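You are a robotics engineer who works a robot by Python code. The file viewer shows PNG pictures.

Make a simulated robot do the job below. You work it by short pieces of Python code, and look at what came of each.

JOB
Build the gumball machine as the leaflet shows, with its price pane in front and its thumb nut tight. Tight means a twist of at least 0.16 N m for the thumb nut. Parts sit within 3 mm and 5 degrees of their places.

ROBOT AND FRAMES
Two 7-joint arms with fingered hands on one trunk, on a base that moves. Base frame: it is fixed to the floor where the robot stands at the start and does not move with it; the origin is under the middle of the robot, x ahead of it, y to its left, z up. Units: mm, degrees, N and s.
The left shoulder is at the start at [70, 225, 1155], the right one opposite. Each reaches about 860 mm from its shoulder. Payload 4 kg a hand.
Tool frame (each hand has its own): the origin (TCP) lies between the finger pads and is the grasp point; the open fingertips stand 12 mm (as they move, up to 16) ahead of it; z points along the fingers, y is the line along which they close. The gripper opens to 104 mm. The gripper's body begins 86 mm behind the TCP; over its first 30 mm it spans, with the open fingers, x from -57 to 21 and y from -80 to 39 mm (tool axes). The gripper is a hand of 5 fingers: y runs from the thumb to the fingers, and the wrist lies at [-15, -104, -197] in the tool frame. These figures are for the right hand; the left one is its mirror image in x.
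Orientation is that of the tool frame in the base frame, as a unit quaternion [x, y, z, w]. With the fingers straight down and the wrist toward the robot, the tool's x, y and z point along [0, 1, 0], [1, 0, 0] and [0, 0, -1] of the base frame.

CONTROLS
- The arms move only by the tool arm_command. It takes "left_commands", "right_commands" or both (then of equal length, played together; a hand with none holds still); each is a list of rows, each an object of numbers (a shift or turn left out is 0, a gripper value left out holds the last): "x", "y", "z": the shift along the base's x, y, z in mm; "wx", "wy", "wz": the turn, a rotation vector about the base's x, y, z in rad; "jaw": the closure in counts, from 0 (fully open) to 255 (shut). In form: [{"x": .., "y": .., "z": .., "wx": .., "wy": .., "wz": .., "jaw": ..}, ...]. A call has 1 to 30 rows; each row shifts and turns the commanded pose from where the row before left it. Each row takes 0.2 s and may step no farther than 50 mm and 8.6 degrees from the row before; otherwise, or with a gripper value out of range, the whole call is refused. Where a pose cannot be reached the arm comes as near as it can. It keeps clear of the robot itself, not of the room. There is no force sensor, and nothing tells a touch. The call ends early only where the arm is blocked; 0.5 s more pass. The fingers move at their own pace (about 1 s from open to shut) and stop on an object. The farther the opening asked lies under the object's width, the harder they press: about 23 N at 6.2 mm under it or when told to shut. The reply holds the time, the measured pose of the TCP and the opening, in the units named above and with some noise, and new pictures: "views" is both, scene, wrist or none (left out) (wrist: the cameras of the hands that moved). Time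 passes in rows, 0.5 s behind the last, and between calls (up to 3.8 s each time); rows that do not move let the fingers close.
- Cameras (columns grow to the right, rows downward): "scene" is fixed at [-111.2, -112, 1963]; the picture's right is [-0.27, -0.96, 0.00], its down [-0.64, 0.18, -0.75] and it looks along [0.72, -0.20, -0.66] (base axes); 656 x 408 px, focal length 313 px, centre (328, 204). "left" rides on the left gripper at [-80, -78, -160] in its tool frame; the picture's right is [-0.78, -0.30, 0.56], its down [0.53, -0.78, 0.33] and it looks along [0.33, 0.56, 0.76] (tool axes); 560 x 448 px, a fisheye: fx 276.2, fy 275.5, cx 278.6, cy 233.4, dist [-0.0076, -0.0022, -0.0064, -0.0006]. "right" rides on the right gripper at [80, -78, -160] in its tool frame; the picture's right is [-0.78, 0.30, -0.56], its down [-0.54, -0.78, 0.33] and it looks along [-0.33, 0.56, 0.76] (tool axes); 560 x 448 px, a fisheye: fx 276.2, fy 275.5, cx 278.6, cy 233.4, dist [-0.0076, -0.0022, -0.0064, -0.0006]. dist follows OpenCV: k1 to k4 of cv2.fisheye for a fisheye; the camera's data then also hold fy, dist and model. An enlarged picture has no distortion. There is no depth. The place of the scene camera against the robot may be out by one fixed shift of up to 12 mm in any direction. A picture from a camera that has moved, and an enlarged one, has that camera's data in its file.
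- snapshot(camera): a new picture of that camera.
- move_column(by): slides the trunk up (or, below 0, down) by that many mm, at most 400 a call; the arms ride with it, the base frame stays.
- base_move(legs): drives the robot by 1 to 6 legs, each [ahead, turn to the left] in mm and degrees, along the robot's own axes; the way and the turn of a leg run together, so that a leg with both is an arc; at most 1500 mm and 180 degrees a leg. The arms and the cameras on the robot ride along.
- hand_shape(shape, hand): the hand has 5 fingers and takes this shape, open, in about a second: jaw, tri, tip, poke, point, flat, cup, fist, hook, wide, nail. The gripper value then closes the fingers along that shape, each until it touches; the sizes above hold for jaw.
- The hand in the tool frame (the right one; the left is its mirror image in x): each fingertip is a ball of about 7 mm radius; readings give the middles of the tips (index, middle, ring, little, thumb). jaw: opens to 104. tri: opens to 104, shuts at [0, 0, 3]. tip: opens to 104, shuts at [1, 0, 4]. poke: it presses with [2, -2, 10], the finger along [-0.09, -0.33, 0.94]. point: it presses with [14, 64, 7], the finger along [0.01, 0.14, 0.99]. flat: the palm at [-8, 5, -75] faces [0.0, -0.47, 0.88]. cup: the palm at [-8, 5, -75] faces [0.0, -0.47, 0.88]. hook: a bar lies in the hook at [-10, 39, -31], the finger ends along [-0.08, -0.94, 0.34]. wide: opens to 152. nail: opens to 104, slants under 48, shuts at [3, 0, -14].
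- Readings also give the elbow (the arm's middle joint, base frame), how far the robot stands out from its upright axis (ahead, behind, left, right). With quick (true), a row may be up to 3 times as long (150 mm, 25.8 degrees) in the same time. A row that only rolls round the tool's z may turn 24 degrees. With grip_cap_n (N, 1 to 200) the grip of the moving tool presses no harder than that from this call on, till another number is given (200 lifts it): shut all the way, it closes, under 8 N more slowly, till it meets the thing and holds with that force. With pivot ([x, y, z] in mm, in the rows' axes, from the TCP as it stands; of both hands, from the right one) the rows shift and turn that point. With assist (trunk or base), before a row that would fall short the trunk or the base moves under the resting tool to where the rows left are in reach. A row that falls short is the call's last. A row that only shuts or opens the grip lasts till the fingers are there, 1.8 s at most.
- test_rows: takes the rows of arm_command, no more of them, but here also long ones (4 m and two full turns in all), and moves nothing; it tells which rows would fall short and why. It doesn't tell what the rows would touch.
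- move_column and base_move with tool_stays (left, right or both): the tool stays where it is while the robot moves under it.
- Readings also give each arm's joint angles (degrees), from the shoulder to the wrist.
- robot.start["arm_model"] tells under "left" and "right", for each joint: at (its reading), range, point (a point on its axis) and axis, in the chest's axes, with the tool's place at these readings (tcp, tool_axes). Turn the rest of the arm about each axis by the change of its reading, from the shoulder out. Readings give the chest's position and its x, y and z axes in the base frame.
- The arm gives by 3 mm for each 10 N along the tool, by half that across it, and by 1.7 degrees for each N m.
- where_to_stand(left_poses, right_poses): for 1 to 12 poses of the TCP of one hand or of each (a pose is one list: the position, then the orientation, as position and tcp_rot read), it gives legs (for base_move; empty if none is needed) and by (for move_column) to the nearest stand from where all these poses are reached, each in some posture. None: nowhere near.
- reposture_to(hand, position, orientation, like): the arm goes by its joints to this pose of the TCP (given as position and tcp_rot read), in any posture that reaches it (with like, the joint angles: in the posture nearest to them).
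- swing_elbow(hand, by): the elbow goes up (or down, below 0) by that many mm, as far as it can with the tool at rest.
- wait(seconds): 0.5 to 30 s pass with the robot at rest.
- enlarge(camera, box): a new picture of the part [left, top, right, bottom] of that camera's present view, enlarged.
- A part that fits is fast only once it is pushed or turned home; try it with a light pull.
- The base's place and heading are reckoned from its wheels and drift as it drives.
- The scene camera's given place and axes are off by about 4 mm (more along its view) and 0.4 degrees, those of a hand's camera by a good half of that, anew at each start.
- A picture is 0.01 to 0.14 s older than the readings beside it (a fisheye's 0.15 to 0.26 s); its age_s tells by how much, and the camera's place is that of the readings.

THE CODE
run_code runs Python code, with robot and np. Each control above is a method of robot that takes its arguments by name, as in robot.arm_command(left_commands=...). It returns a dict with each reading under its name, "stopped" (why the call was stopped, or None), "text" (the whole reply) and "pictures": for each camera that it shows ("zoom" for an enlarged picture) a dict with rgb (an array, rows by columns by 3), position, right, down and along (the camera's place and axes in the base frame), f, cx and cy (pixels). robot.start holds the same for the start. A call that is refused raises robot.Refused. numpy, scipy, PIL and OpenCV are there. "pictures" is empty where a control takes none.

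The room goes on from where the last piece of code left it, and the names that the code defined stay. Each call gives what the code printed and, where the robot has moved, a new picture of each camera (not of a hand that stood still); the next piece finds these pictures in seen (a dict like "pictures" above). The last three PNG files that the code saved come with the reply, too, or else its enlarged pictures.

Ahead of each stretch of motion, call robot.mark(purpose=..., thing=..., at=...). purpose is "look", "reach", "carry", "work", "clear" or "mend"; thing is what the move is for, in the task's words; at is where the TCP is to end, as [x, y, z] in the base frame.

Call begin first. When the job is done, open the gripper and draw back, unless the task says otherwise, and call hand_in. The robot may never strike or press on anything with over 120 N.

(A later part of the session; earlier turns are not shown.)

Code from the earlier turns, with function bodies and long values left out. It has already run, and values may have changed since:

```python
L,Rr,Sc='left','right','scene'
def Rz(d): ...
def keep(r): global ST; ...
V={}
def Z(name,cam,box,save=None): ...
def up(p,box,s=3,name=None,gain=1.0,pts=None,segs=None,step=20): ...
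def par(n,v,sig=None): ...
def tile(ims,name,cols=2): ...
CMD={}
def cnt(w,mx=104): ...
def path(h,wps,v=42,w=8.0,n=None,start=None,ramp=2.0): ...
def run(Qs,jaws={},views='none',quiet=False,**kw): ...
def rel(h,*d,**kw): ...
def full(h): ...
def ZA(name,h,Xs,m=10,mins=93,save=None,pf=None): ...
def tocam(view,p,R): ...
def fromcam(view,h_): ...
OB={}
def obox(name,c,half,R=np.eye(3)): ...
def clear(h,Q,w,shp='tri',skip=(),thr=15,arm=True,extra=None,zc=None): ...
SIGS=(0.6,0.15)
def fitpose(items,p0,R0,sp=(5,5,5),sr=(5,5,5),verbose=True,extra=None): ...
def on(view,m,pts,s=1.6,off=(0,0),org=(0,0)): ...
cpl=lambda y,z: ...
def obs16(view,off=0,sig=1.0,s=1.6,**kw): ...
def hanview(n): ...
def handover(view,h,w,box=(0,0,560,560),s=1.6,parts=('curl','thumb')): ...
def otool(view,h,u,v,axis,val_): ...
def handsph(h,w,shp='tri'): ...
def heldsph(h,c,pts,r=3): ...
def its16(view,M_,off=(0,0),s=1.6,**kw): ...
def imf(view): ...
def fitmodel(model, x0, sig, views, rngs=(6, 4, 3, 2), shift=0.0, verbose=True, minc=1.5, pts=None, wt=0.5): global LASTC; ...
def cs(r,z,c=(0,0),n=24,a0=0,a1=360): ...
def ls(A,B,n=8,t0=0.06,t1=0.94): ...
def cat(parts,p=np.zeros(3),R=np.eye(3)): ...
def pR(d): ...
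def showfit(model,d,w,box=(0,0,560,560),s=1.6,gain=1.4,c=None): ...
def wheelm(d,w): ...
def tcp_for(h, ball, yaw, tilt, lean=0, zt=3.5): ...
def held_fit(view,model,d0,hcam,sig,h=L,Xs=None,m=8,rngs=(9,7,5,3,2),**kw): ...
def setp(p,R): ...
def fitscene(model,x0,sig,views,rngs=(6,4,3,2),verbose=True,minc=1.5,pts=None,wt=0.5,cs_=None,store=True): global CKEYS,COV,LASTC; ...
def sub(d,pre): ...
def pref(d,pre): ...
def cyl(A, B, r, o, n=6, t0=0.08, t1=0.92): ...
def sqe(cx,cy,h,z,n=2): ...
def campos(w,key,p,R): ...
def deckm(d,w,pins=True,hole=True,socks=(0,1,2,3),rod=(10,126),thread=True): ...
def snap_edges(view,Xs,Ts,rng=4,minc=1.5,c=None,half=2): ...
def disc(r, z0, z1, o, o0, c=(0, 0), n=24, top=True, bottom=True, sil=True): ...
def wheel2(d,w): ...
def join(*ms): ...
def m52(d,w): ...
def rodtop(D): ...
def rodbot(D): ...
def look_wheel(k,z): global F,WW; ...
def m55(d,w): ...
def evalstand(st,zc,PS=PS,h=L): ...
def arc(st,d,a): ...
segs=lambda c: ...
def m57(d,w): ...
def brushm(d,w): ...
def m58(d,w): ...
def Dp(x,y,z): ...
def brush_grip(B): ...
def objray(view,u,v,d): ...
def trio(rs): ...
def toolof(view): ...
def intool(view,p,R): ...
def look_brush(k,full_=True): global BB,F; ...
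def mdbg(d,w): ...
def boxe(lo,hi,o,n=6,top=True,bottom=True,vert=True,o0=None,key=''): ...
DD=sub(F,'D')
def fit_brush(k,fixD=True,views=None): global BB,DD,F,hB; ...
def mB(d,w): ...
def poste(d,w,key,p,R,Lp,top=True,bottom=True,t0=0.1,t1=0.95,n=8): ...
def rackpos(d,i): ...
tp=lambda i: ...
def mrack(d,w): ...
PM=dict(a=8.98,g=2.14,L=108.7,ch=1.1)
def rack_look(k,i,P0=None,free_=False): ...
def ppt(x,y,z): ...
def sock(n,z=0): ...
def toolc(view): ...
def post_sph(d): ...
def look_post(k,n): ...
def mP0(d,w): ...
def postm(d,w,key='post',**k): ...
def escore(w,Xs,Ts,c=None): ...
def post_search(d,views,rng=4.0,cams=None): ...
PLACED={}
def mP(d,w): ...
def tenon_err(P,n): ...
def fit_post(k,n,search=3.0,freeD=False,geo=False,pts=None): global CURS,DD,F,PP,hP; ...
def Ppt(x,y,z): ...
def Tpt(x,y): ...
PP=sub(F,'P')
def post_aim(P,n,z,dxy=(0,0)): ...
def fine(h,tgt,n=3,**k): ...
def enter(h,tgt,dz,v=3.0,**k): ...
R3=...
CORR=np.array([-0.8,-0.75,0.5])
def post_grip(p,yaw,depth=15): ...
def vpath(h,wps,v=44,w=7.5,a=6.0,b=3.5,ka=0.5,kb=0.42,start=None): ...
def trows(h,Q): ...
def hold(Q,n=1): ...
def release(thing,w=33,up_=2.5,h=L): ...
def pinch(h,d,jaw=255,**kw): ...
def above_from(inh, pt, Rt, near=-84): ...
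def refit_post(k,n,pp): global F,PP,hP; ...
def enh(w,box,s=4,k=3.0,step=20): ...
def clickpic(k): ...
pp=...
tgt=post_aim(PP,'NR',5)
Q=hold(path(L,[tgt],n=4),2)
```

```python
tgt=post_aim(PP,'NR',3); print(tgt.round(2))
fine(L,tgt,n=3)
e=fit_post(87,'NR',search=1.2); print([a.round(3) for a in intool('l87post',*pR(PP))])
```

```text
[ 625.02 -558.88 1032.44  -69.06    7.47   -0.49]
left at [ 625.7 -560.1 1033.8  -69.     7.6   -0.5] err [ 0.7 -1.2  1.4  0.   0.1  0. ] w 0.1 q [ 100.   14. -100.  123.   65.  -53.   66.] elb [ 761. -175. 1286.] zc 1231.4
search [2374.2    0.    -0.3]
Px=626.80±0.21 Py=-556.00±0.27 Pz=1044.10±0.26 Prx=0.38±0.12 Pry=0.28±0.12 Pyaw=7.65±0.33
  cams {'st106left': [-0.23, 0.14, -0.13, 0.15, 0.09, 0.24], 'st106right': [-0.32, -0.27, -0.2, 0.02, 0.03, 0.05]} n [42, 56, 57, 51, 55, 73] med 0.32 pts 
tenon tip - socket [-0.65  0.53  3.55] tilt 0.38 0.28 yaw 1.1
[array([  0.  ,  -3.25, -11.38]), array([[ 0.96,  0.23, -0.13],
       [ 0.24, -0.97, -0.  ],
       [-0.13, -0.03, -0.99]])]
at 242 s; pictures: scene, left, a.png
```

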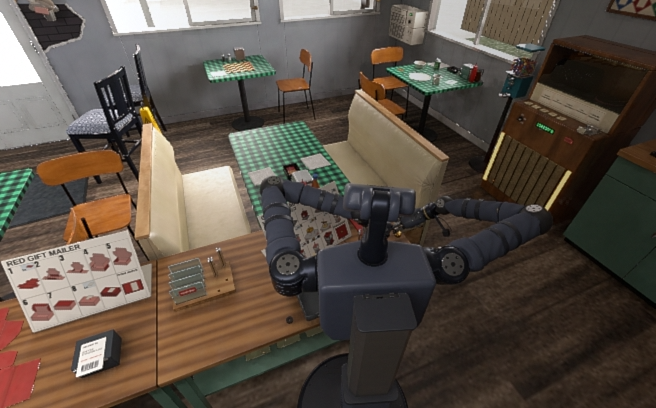

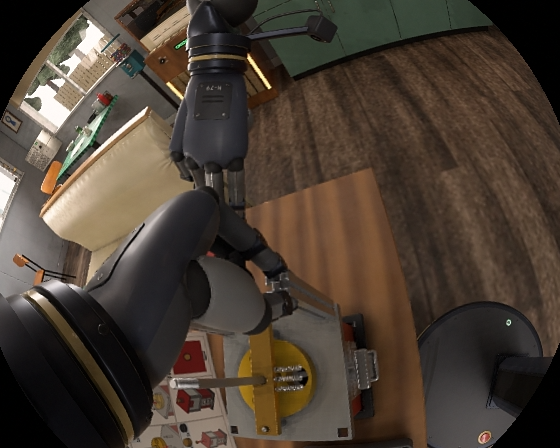

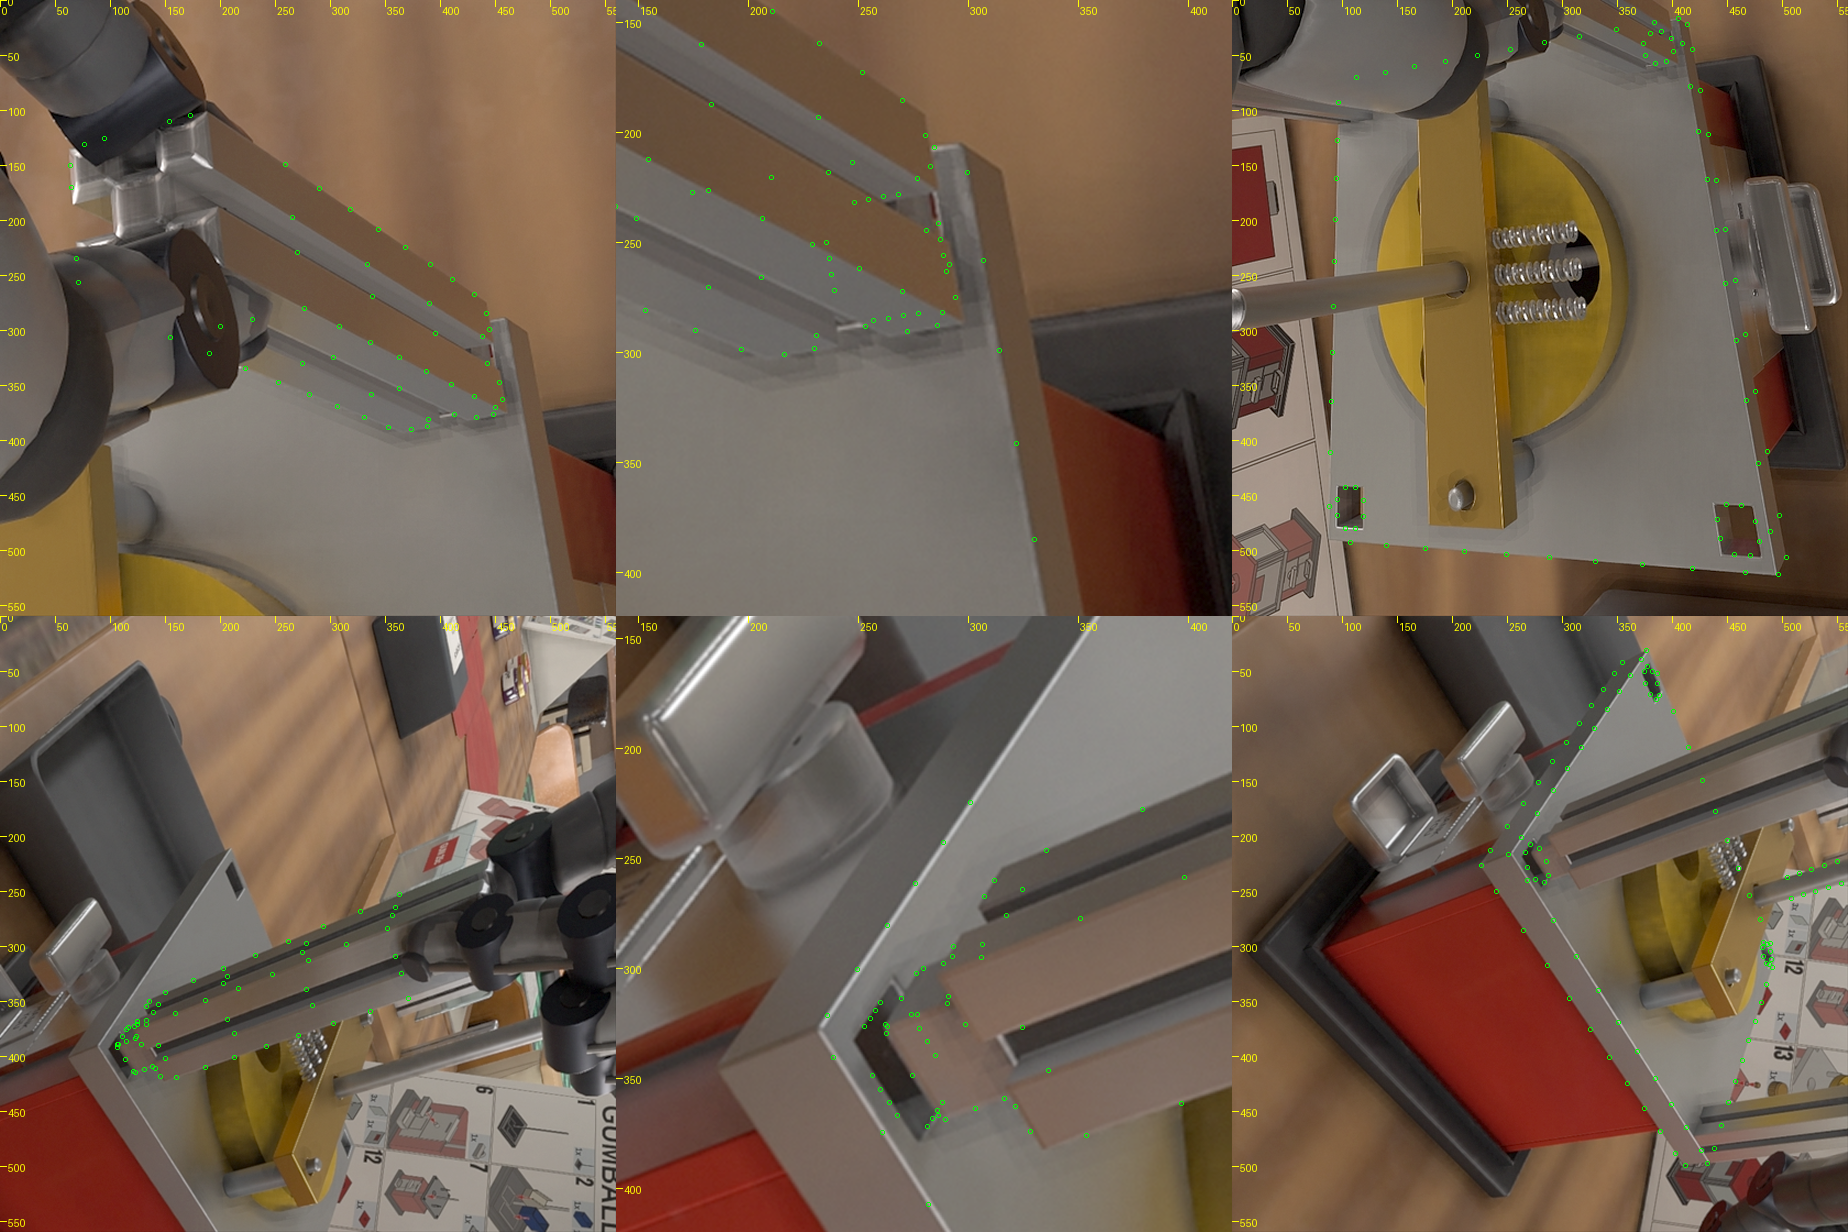

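```python
tgt=post_aim(PP,'NR',3,dxy=(-0.1,0.1)); print(tgt.round(2))
enter(L,tgt,7.5)
e=fit_post(88,'NR',search=1.2)
```

```text
[ 624.92 -558.44 1031.91  -70.15    7.35   -0.03]
left at [ 626.1 -560.  1025.9  -69.9    7.2    0. ] err [ 1.2 -1.6  1.5  0.2 -0.1  0. ] w 0.1 q [  99.   14. -100.  123.   63.  -52.   66.] elb [ 763. -175. 1278.] zc 1231.4
search [2629.8   -0.3    0. ]
Px=625.81±0.20 Py=-555.47±0.26 Pz=1035.78±0.27 Prx=-0.01±0.11 Pry=-0.28±0.11 Pyaw=6.36±0.29
  cams {'st107left': [0.11, 0.22, 0.07, 0.05, -0.0, 0.03], 'st107right': [-0.22, -0.14, -0.1, -0.02, 0.07, 0.02]} n [45, 52, 57, 55, 58, 75] med 0.22 pts 
tenon tip - socket [-0.47  0.24 -4.77] tilt -0.01 -0.28 yaw -0.19
at 243 s; pictures: scene, left, a.png
```

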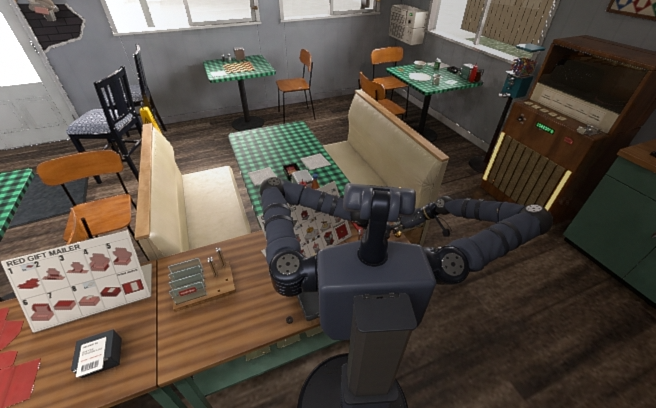

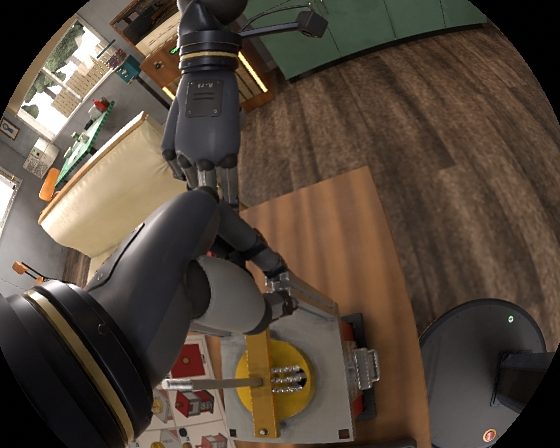

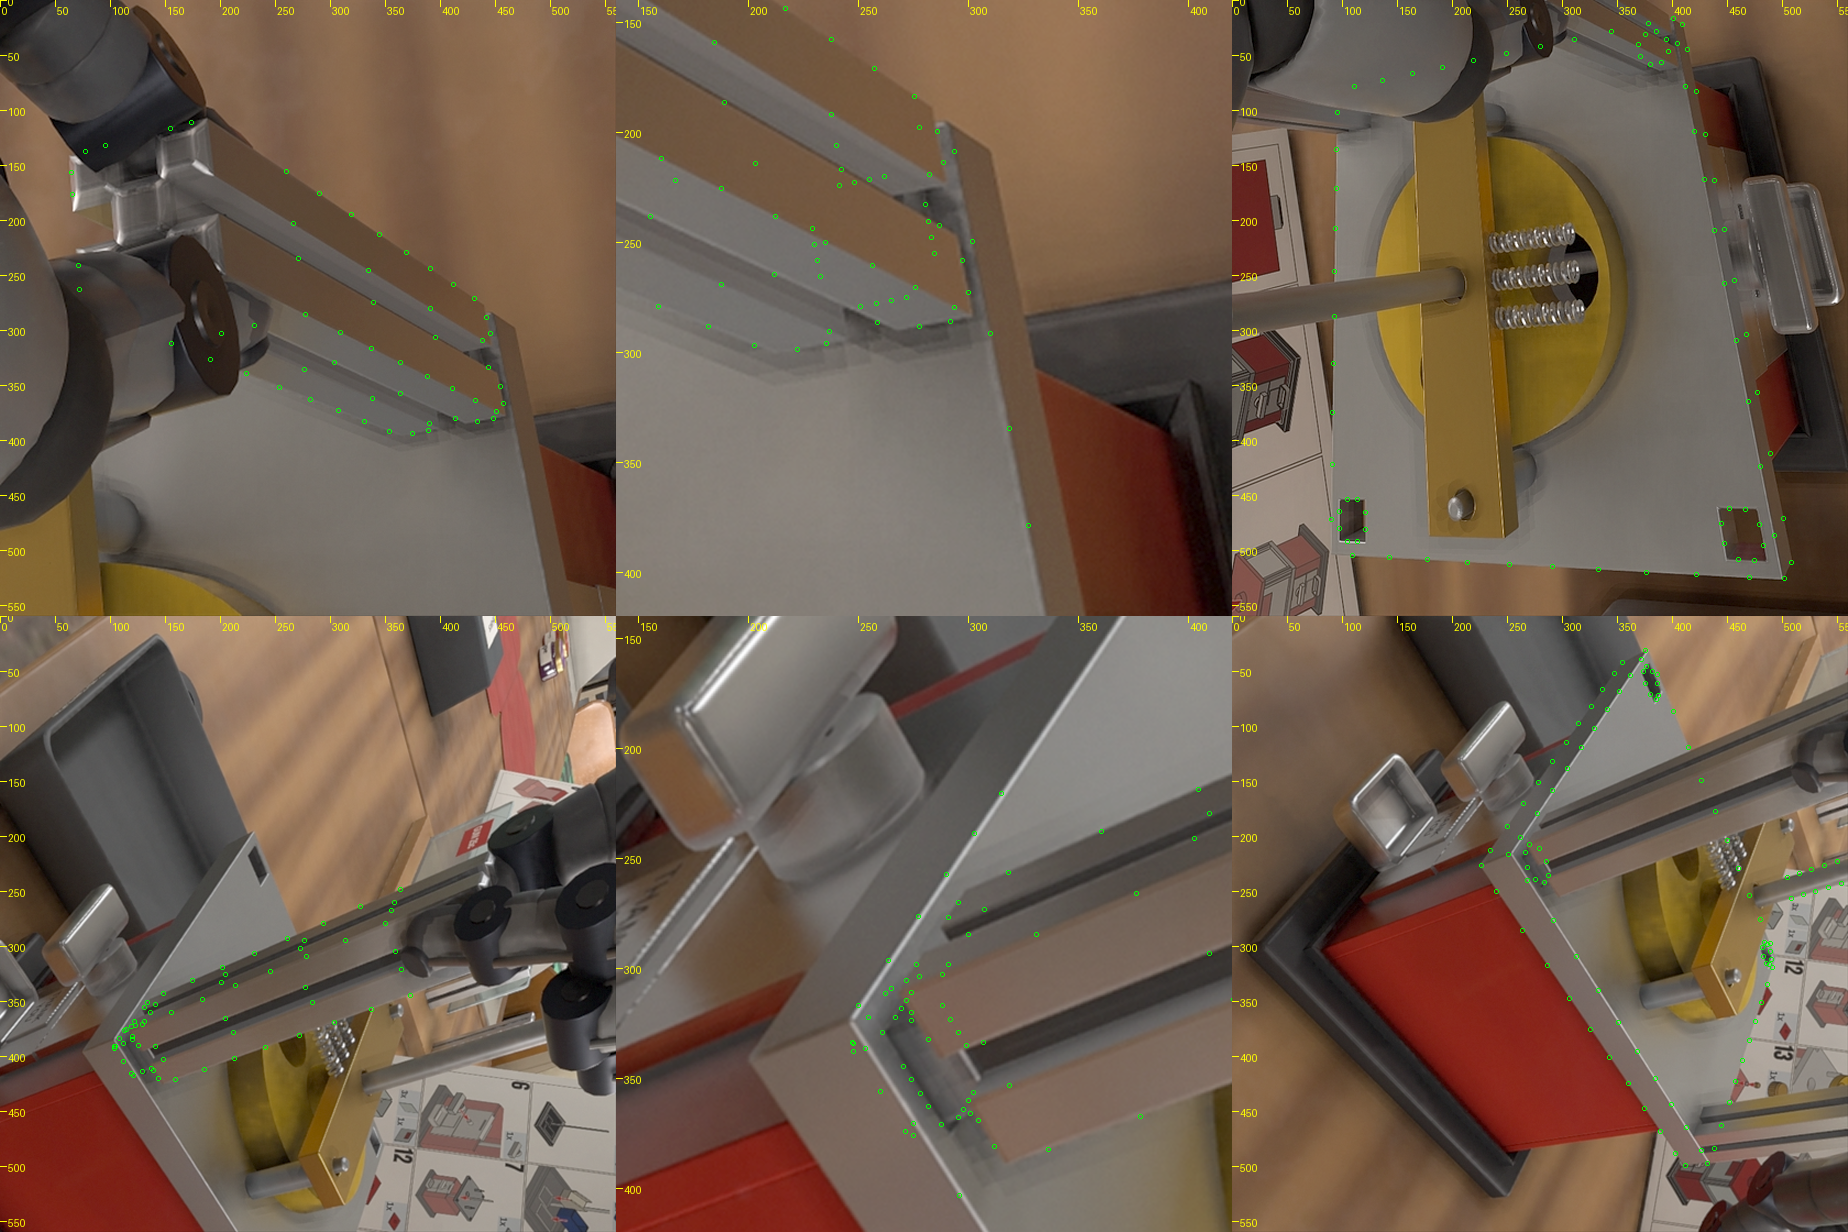

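```python
fine(L,CMD[L]+[0.3,0,-8.2,0,0,0],n=3)
e=fit_post(89,'NR',search=0.9)
```

```text
left at [ 625.2 -560.1 1017.7  -70.     7.     0.3] err [-0.  -1.7  1.5  0.1 -0.3  0.3] w 0.1 q [  98.   14. -101.  123.   61.  -52.   66.] elb [ 764. -174. 1275.] zc 1231.4
search [2381.2    0.3    0.6]
Px=626.62±0.20 Py=-555.77±0.25 Pz=1029.51±0.27 Prx=0.15±0.12 Pry=0.01±0.11 Pyaw=6.33±0.30
  cams {'st108left': [0.03, -0.08, -0.34, 0.04, -0.03, 0.05], 'st108right': [-0.07, -0.22, -0.11, -0.04, 0.03, 0.06]} n [42, 57, 58, 52, 54, 76] med 0.25 pts 
tenon tip - socket [ -0.28   0.25 -11.04] tilt 0.15 0.01 yaw -0.23
at 244 s; pictures: scene, left, a.png
```

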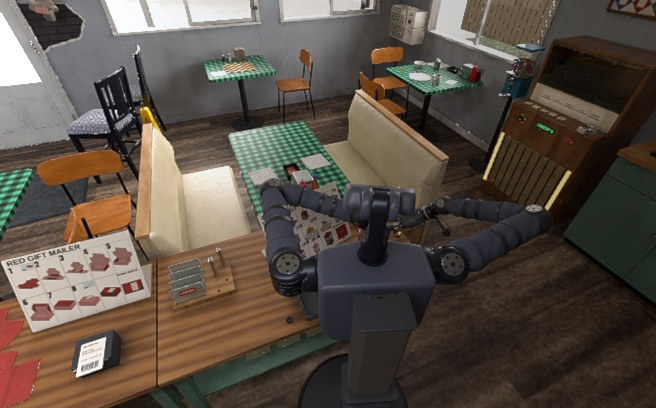

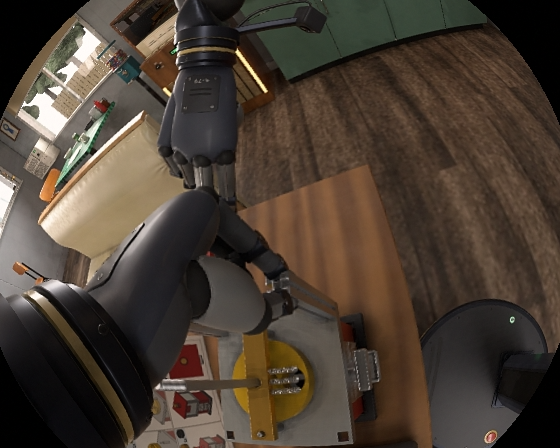

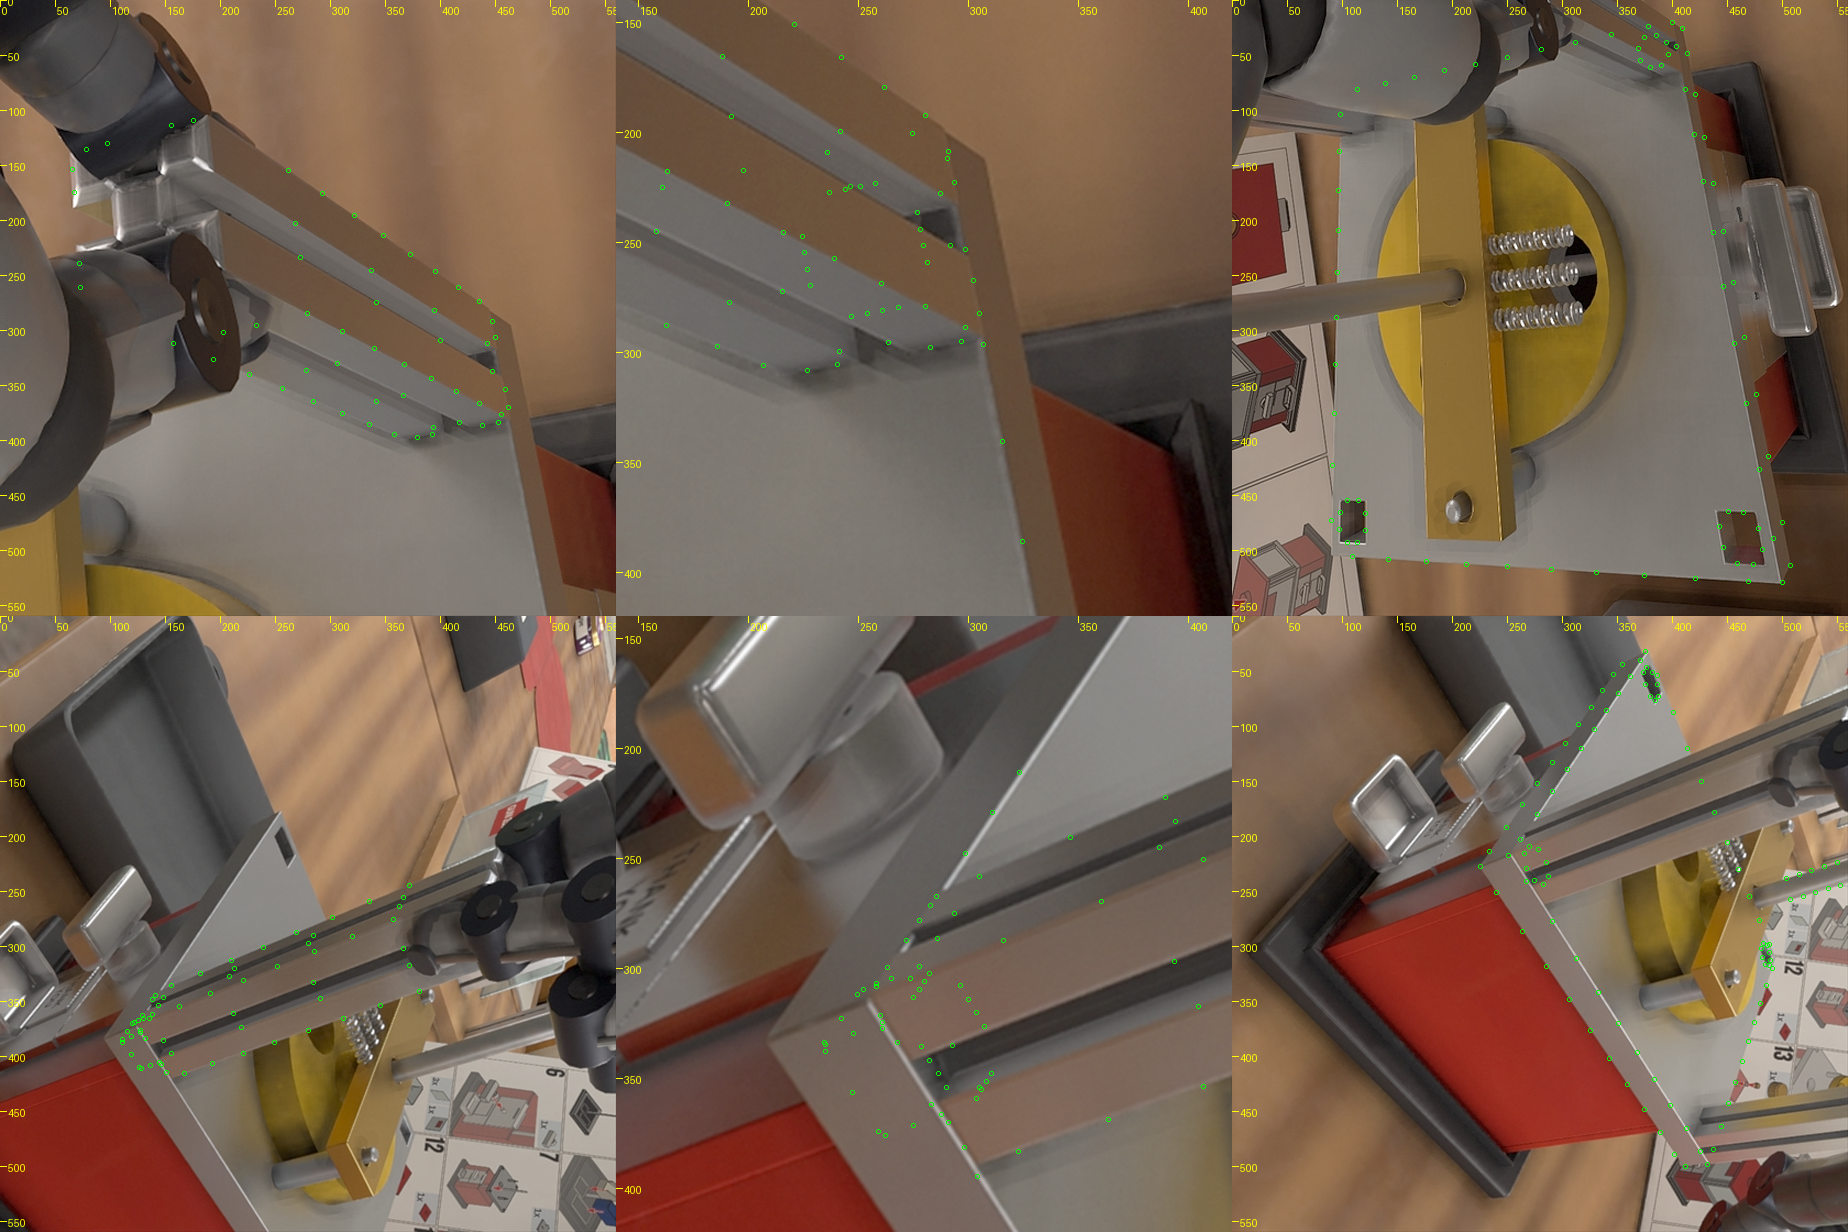

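```python
PLACED['NR']=dict(PP); obox('pNR',sock('NR',54.5),(9,9,54.5),Rz(DD['yaw']))
GP=post_grip(rackpos(R3,1)+CORR+[-0.9,0.2,0],6.0); print(GP.round(1))
c0=CMD[L]+[0,0,1.2,0,0,0]
wp=[c0+[0,1.5,34,0,0,0],(632,-450,1078,-76,5,0),(705,-295,1075,-82,2,0),(785,-90,1025,-84,0,0),GP+[-8,-24,62,0,0,0],GP+[0,0,24,0,0,0],GP]
Q=vpath(L,wp,start=c0); clear(L,Q,36,shp='tip',thr=25)
if trows(L,Q):
    release('second post',w=37,up_=1.2)
    robot.mark(purpose='reach',thing='third post',at=GP[:3].tolist())
    run({L:hold(Q)},{L:[np.nan]*8+[cnt(33,102)]})
    P1=rack_look(90,1); Z('r90deck',Rr,(130,50,350,270),'b.png'); Z('l90pane',L,(215,290,450,448))
```

```text
[843.2 123.6 898.4 -84.    0.    0. ]
clear: thumb/pNR 6@0, fing/post1 8@22, thumb/post1 10@22, fing/pNR 11@0, thumb/panes 15@24, curl/post1 17@24, curl/post3 21@24, curl/pNR 23@0
25 every row is in reach
left at [ 627.8 -561.6 1017.6  -69.9    7.1    0.1] err [ 2.6 -3.2  0.2  0.2 -0.2  0.2] w 43.9 q [  98.   14. -101.  123.   61.  -52.   66.] elb [ 762. -176. 1275.] zc 1232.7

left at [844.3 123.4 897.7 -84.   -0.1   0.2] err [ 1.1 -0.2 -0.7 -0.  -0.1  0.2] w 34.3 q [  81.   80. -110.   55.  144.  -76. -113.] elb [ 578.  134. 1219.] zc 1237.3
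x=845.01±0.53 y=123.77±0.41 z=909.84±0.90 yaw=5.92±0.66 rx=-0.01±0.20 ry=-0.08±0.23
  cams {'st110left': [-0.0, -0.0, -0.0, -0.0, -0.0, 0.0]} n [38] med 0.46 pts 
in tool: grip point [ 0.8  -0.05  2.95] axis [ 0.  0. -1.] x [ 1. -0.  0.] tips [-0.5, 24.8, 4.7] [0.6, -24.8, 2.8]
at 252 s; pictures: scene, left, a.png, b.png
```

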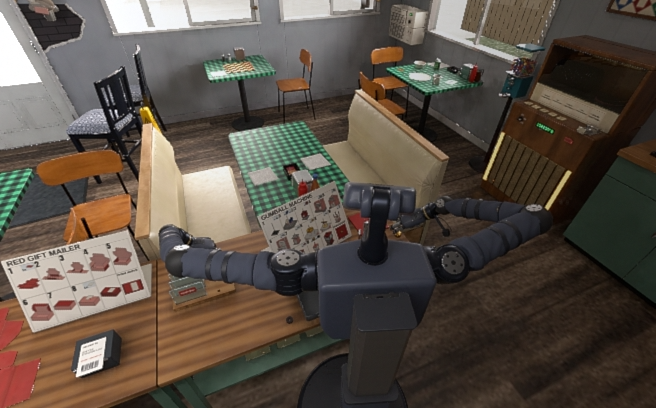

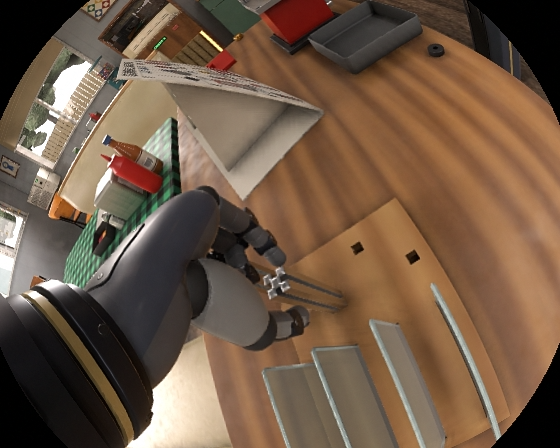

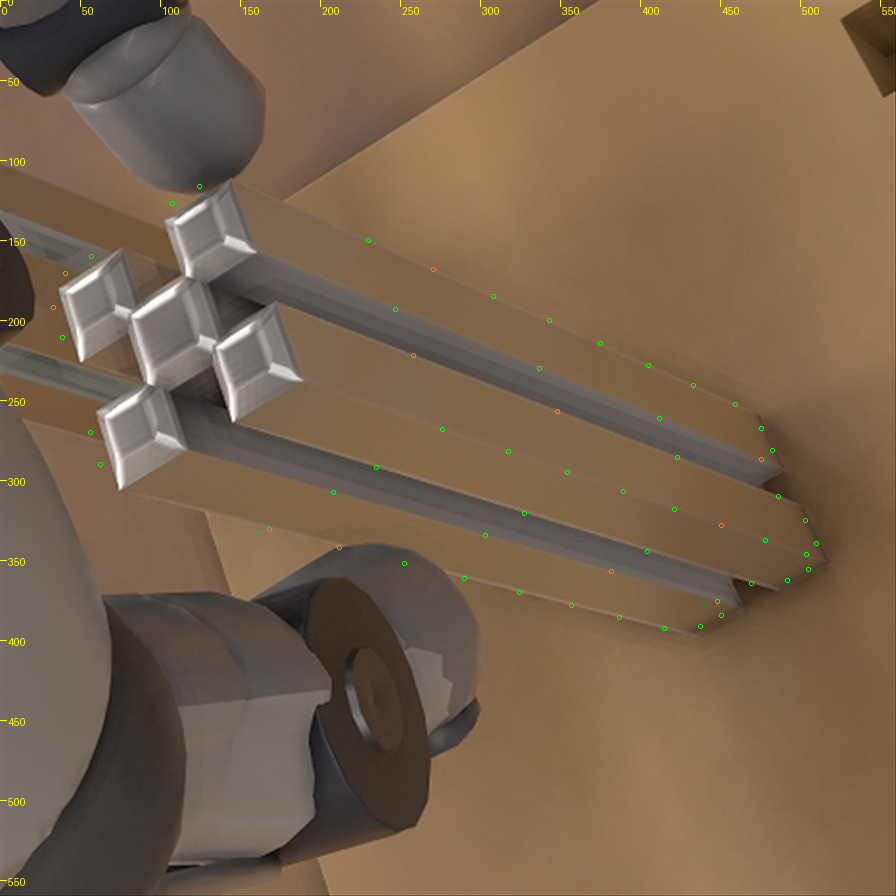

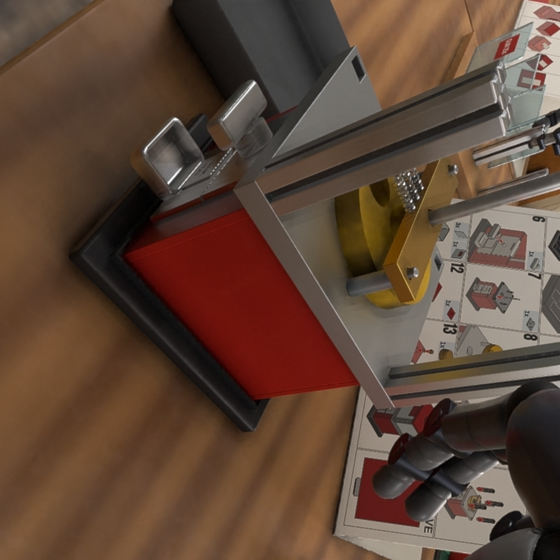

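```python
OB.pop('post1',None)
pinch(L,[0,0,0],grip_cap_n=7)
P1=rack_look(91,1,P0=P1,free_=True); IN1=intool('l91post',*pR(P1)); hP=tocam('l91post',*pR(P1))
ABOVE=above_from(IN1,sock('FL',108.8+11.6+13),Rz(DD['yaw'])); print(ABOVE.round(1))
c0=CMD[L].copy()
wp=[c0+[0,0,26,0,0,0],(825,70,985,-84,0,0),(782,-100,1050,-84,0,0),(762,-290,1066,-84,0,0),ABOVE+[2,26,12,0,0,0],ABOVE]
Q=vpath(L,wp,a=5,b=6); hs=[np.r_[IN1[0]+IN1[1]@[0,0,-z],12] for z in range(30,116,12)]
clear(L,Q[2:],14,shp='tip',thr=40,extra=hs); ok=trows(L,np.vstack([Q,ABOVE-[0,0,26,0,0,0]]))
```

```text
left at [844.3 123.6 897.7 -84.   -0.1   0.2] err [ 1.1 -0.  -0.7 -0.  -0.1  0.2] w 14.8 q [  81.   80. -110.   55.  144.  -76. -113.] elb [ 578.  134. 1219.] zc 1237.3
tips [[-0.5, 14.1, 4.5], [8.5, -3.7, -48.9], [25.5, -6.4, -56.8], [36.3, -7.5, -64.8], [0.1, -12.2, 2.2]] 
x=845.30±0.56 y=124.02±0.44 z=909.89±0.80 yaw=2.23±0.53 rx=0.08±0.18 ry=0.40±0.21
  cams {'st111left': [0.0, -0.0, 0.0, 0.0, 0.0, 0.0]} n [43] med 0.29 pts 
in tool: grip point [ 1.04 -0.14  2.86] axis [ 0.01  0.01 -1.  ] x [1.   0.06 0.01] tips [-0.5, 14.1, 4.5] [0.1, -12.2, 2.2]
[ 741.7 -409.9 1041.3  -79.8   -0.5    0.3]
clear: held/deck 7@17, held/rackb 17@0, held/bodyB 22@17, held/bodyL 22@17, held/post3 34@1, held/table 36@0, held/leaflet 36@7, held/panes 37@0, held/wheel 37@17, fing/post3 38@0, thumb/panes 38@0
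21 every row is in reach
at 253 s; pictures: scene, left, a.png
```

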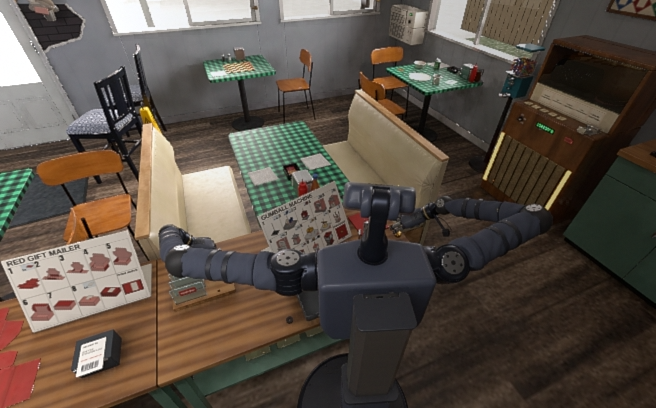

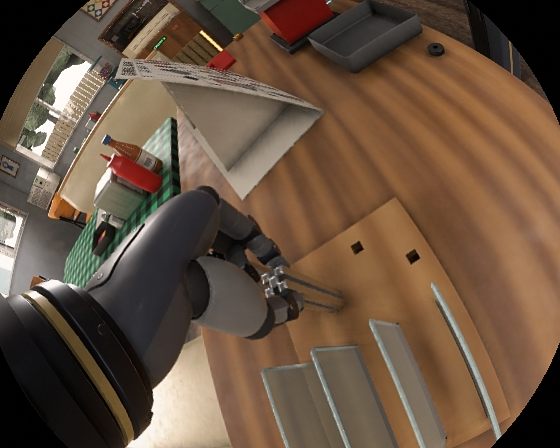

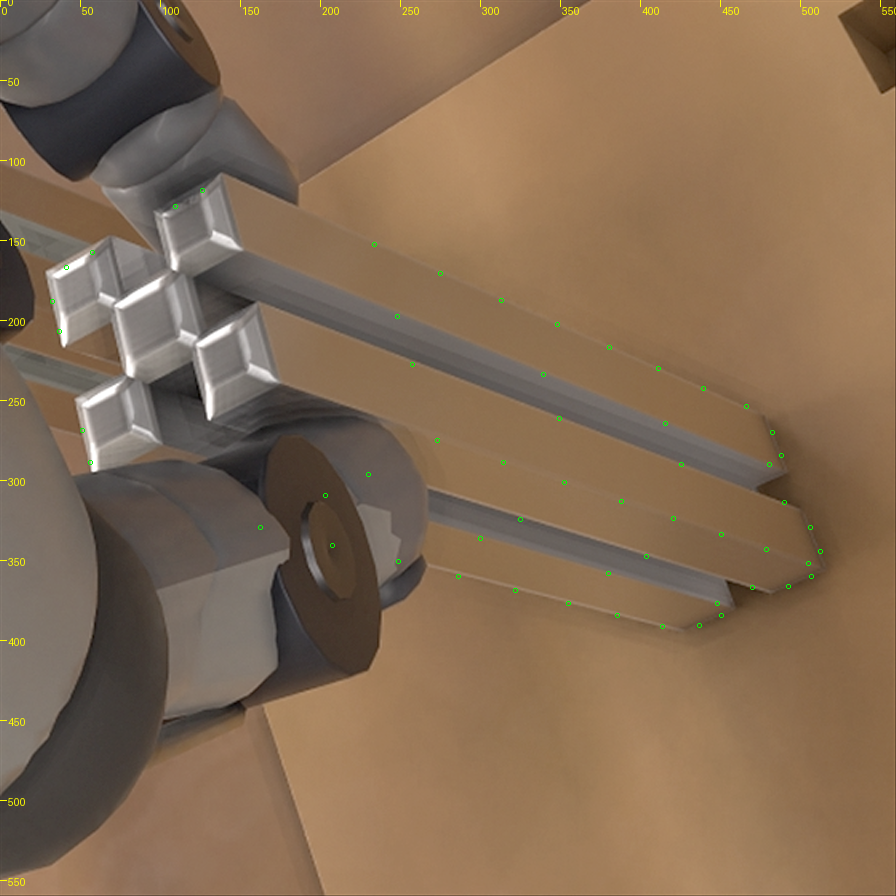

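```python
robot.mark(purpose='carry',thing='third post',at=sock('FL',97).tolist())
rel(L,0,0,26,v=8)
V['tmp']=full(L); p,R=fromcam('tmp',hP); ZA('l92post',L,[p,p-[0,0,130]],m=14)
d=dict(PM,**setp(*fromcam('l92post',hP))); d=post_search(d,['l92post'],3)
P2=fitscene(postm,d,{**{k_:0.03 for k_ in d},**dict(x=2,y=2,z=2,yaw=4,rx=1.5,ry=1.5)},['l92post'],rngs=(10,7,5,3,2),cs_=(0.01,0.01),minc=1.0,store=False)
showfit(postm,P2,'l92post').save('a.png'); print([a.round(3) for a in intool('l92post',*pR(P2))])
```

```text
left at [843.  123.1 924.2 -84.   -0.1   0.2] err [-0.2 -0.5 -0.2 -0.  -0.1  0.2] w 14.9 q [  84.   82. -108.   57.  140.  -79. -109.] elb [ 571.  137. 1224.] zc 1237.3
search [487.3  -0.6   1.2]
x=846.34±0.75 y=124.10±0.56 z=935.51±1.08 rx=-1.49±0.20 ry=1.54±0.28 yaw=1.33±0.53
  cams {'st112left': [-0.0, -0.0, 0.0, -0.0, 0.0, -0.0]} n [43] med 0.34 pts 
[array([  1.59,  -1.34, -11.39]), array([[ 1.  ,  0.08,  0.03],
       [ 0.08, -1.  , -0.02],
       [ 0.03,  0.02, -1.  ]])]
at 255 s; pictures: scene, left, a.png
```

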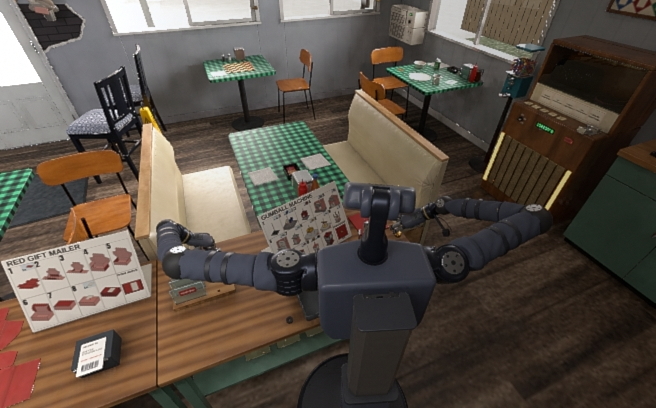

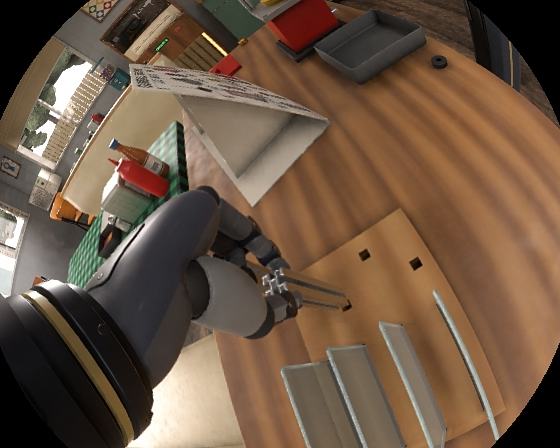

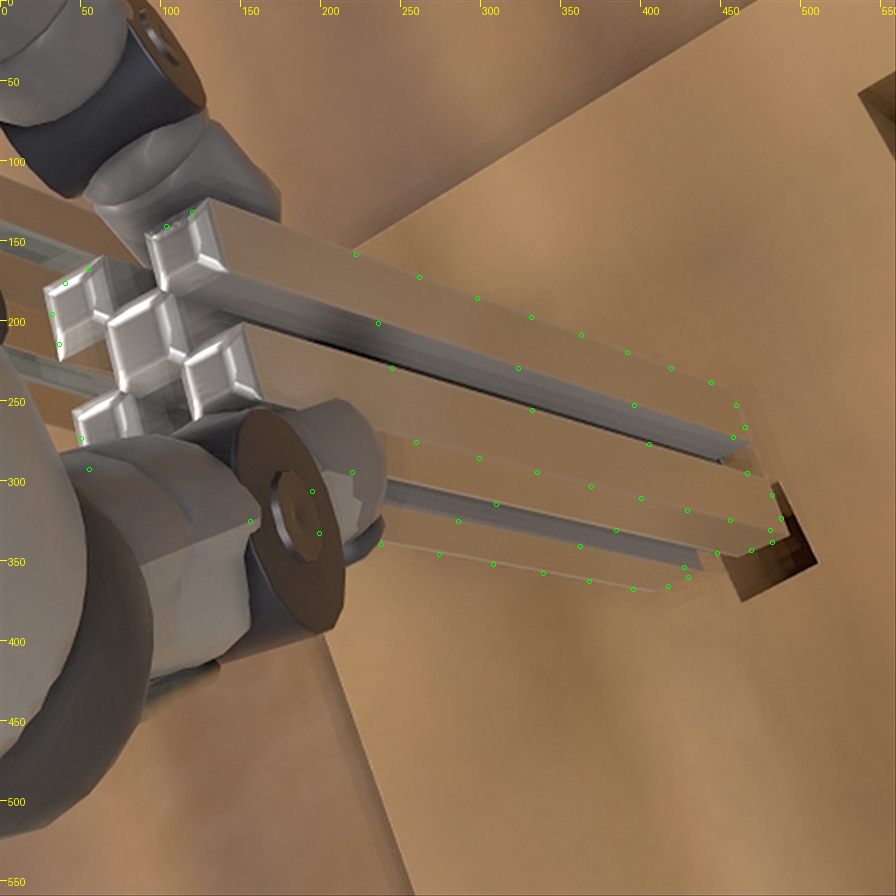

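```python
IN1=intool('l92post',*pR(P2)); hP=tocam('l92post',*pR(P2))
ABOVE=above_from(IN1,sock('FL',108.8+11.6+11),Rz(DD['yaw'])); print(ABOVE.round(1))
wp=[(830,85,980,-84,0,0),(782,-100,1050,-83,-0.5,0),(762,-290,1066,-81,-1,0),ABOVE+[2,26,12,0,0,0],ABOVE]
Q=vpath(L,wp,a=10,b=6); hs=[np.r_[IN1[0]+IN1[1]@[0,0,-z],12] for z in range(30,116,12)]
clear(L,Q,14,shp='tip',thr=30,extra=hs)
if trows(L,np.vstack([Q,ABOVE-[0,0,26,0,0,0]])):
    run({L:hold(Q)}); e=fit_post(93,'FL',search=3,freeD=True); print([a.round(3) for a in intool('l93post',*pR(PP))])
```

```text
[ 741.7 -410.9 1040.   -78.8   -1.8   -1.2]
clear: held/deck 5@17, held/bodyB 20@17, held/bodyL 20@17, held/rackb 21@0
19 every row is in reach
left at [ 742.2 -411.4 1041.   -78.9   -1.6   -1. ] err [ 0.5 -0.5  1.  -0.   0.2  0.2] w 10.6 q [ 97.  46. -98. 126.  80. -50.  17.] elb [ 724.   -3. 1271.] zc 1239.9
search [1927.2   -3.    -3. ]
Px=742.66±0.30 Py=-408.21±0.27 Pz=1052.26±0.27 Prx=-3.81±0.15 Pry=-3.02±0.16 Pyaw=6.92±0.57
  cams {'st113left': [0.77, 0.16, 0.16, 0.13, -0.13, 0.18], 'st113right': [0.04, 0.14, -0.01, -0.01, 0.03, -0.0]} n [21, 38, 53, 50, 54, 60] med 0.41 pts 
tenon tip - socket [ 4.62 -5.35 12.03] tilt -3.81 -3.02 yaw 1.35
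[array([  1.37,  -2.94, -11.36]), array([[ 1.  ,  0.08, -0.01],
       [ 0.08, -0.99, -0.09],
       [-0.02,  0.09, -1.  ]])]
at 259 s; pictures: scene, left, a.png
```

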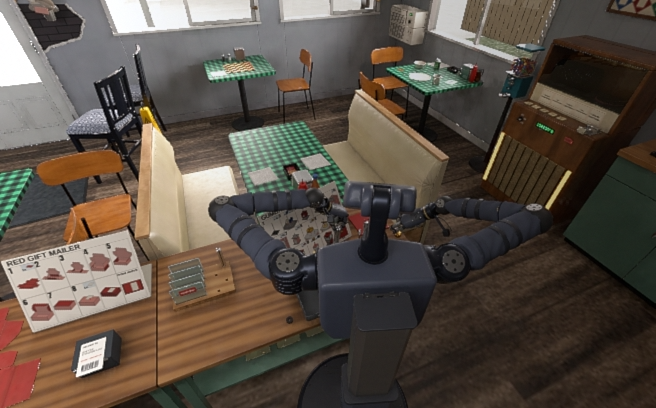

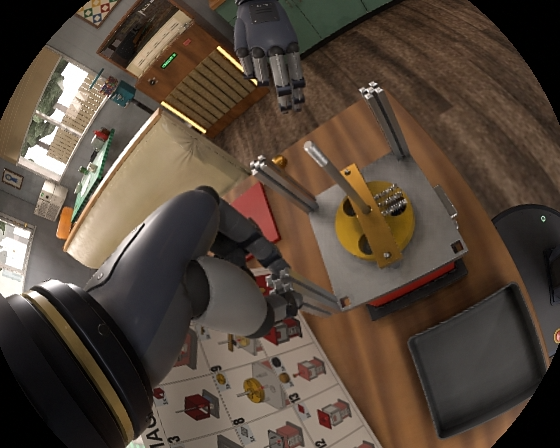

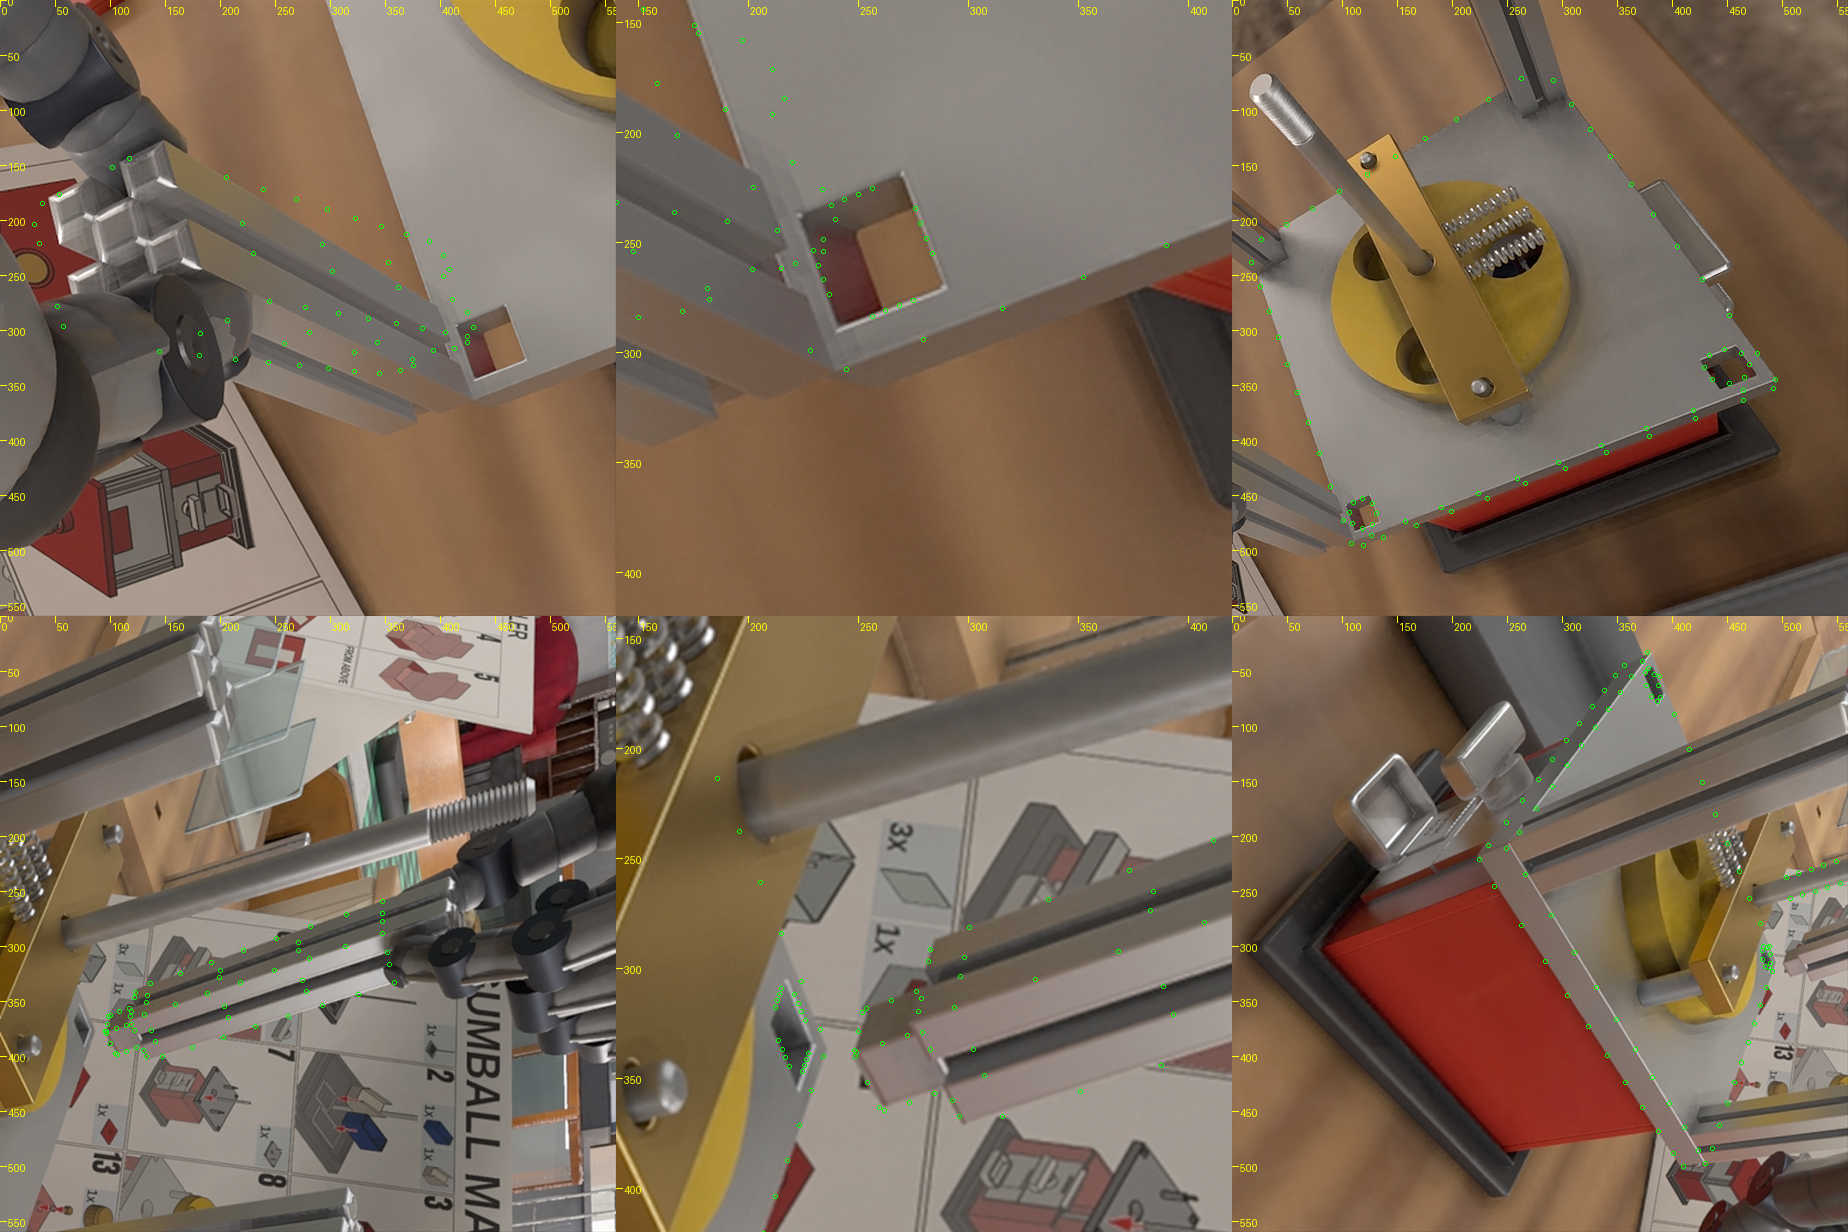

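```python
def clickpic(k,bl=(130,150,330,350),br=(200,220,400,420)): tile([up(V[f'l{k}post'],(0,80,500,480),1.6,gain=1.7,step=20),up(V[f'r{k}post'],(60,130,500,480),1.82,gain=1.5,step=20),enh(f'l{k}sock',bl),enh(f'r{k}sock',br,k=2)],'a.png')
clickpic(93,bl=(110,170,310,370))
```

```text
at 259 s; pictures: a.png
```

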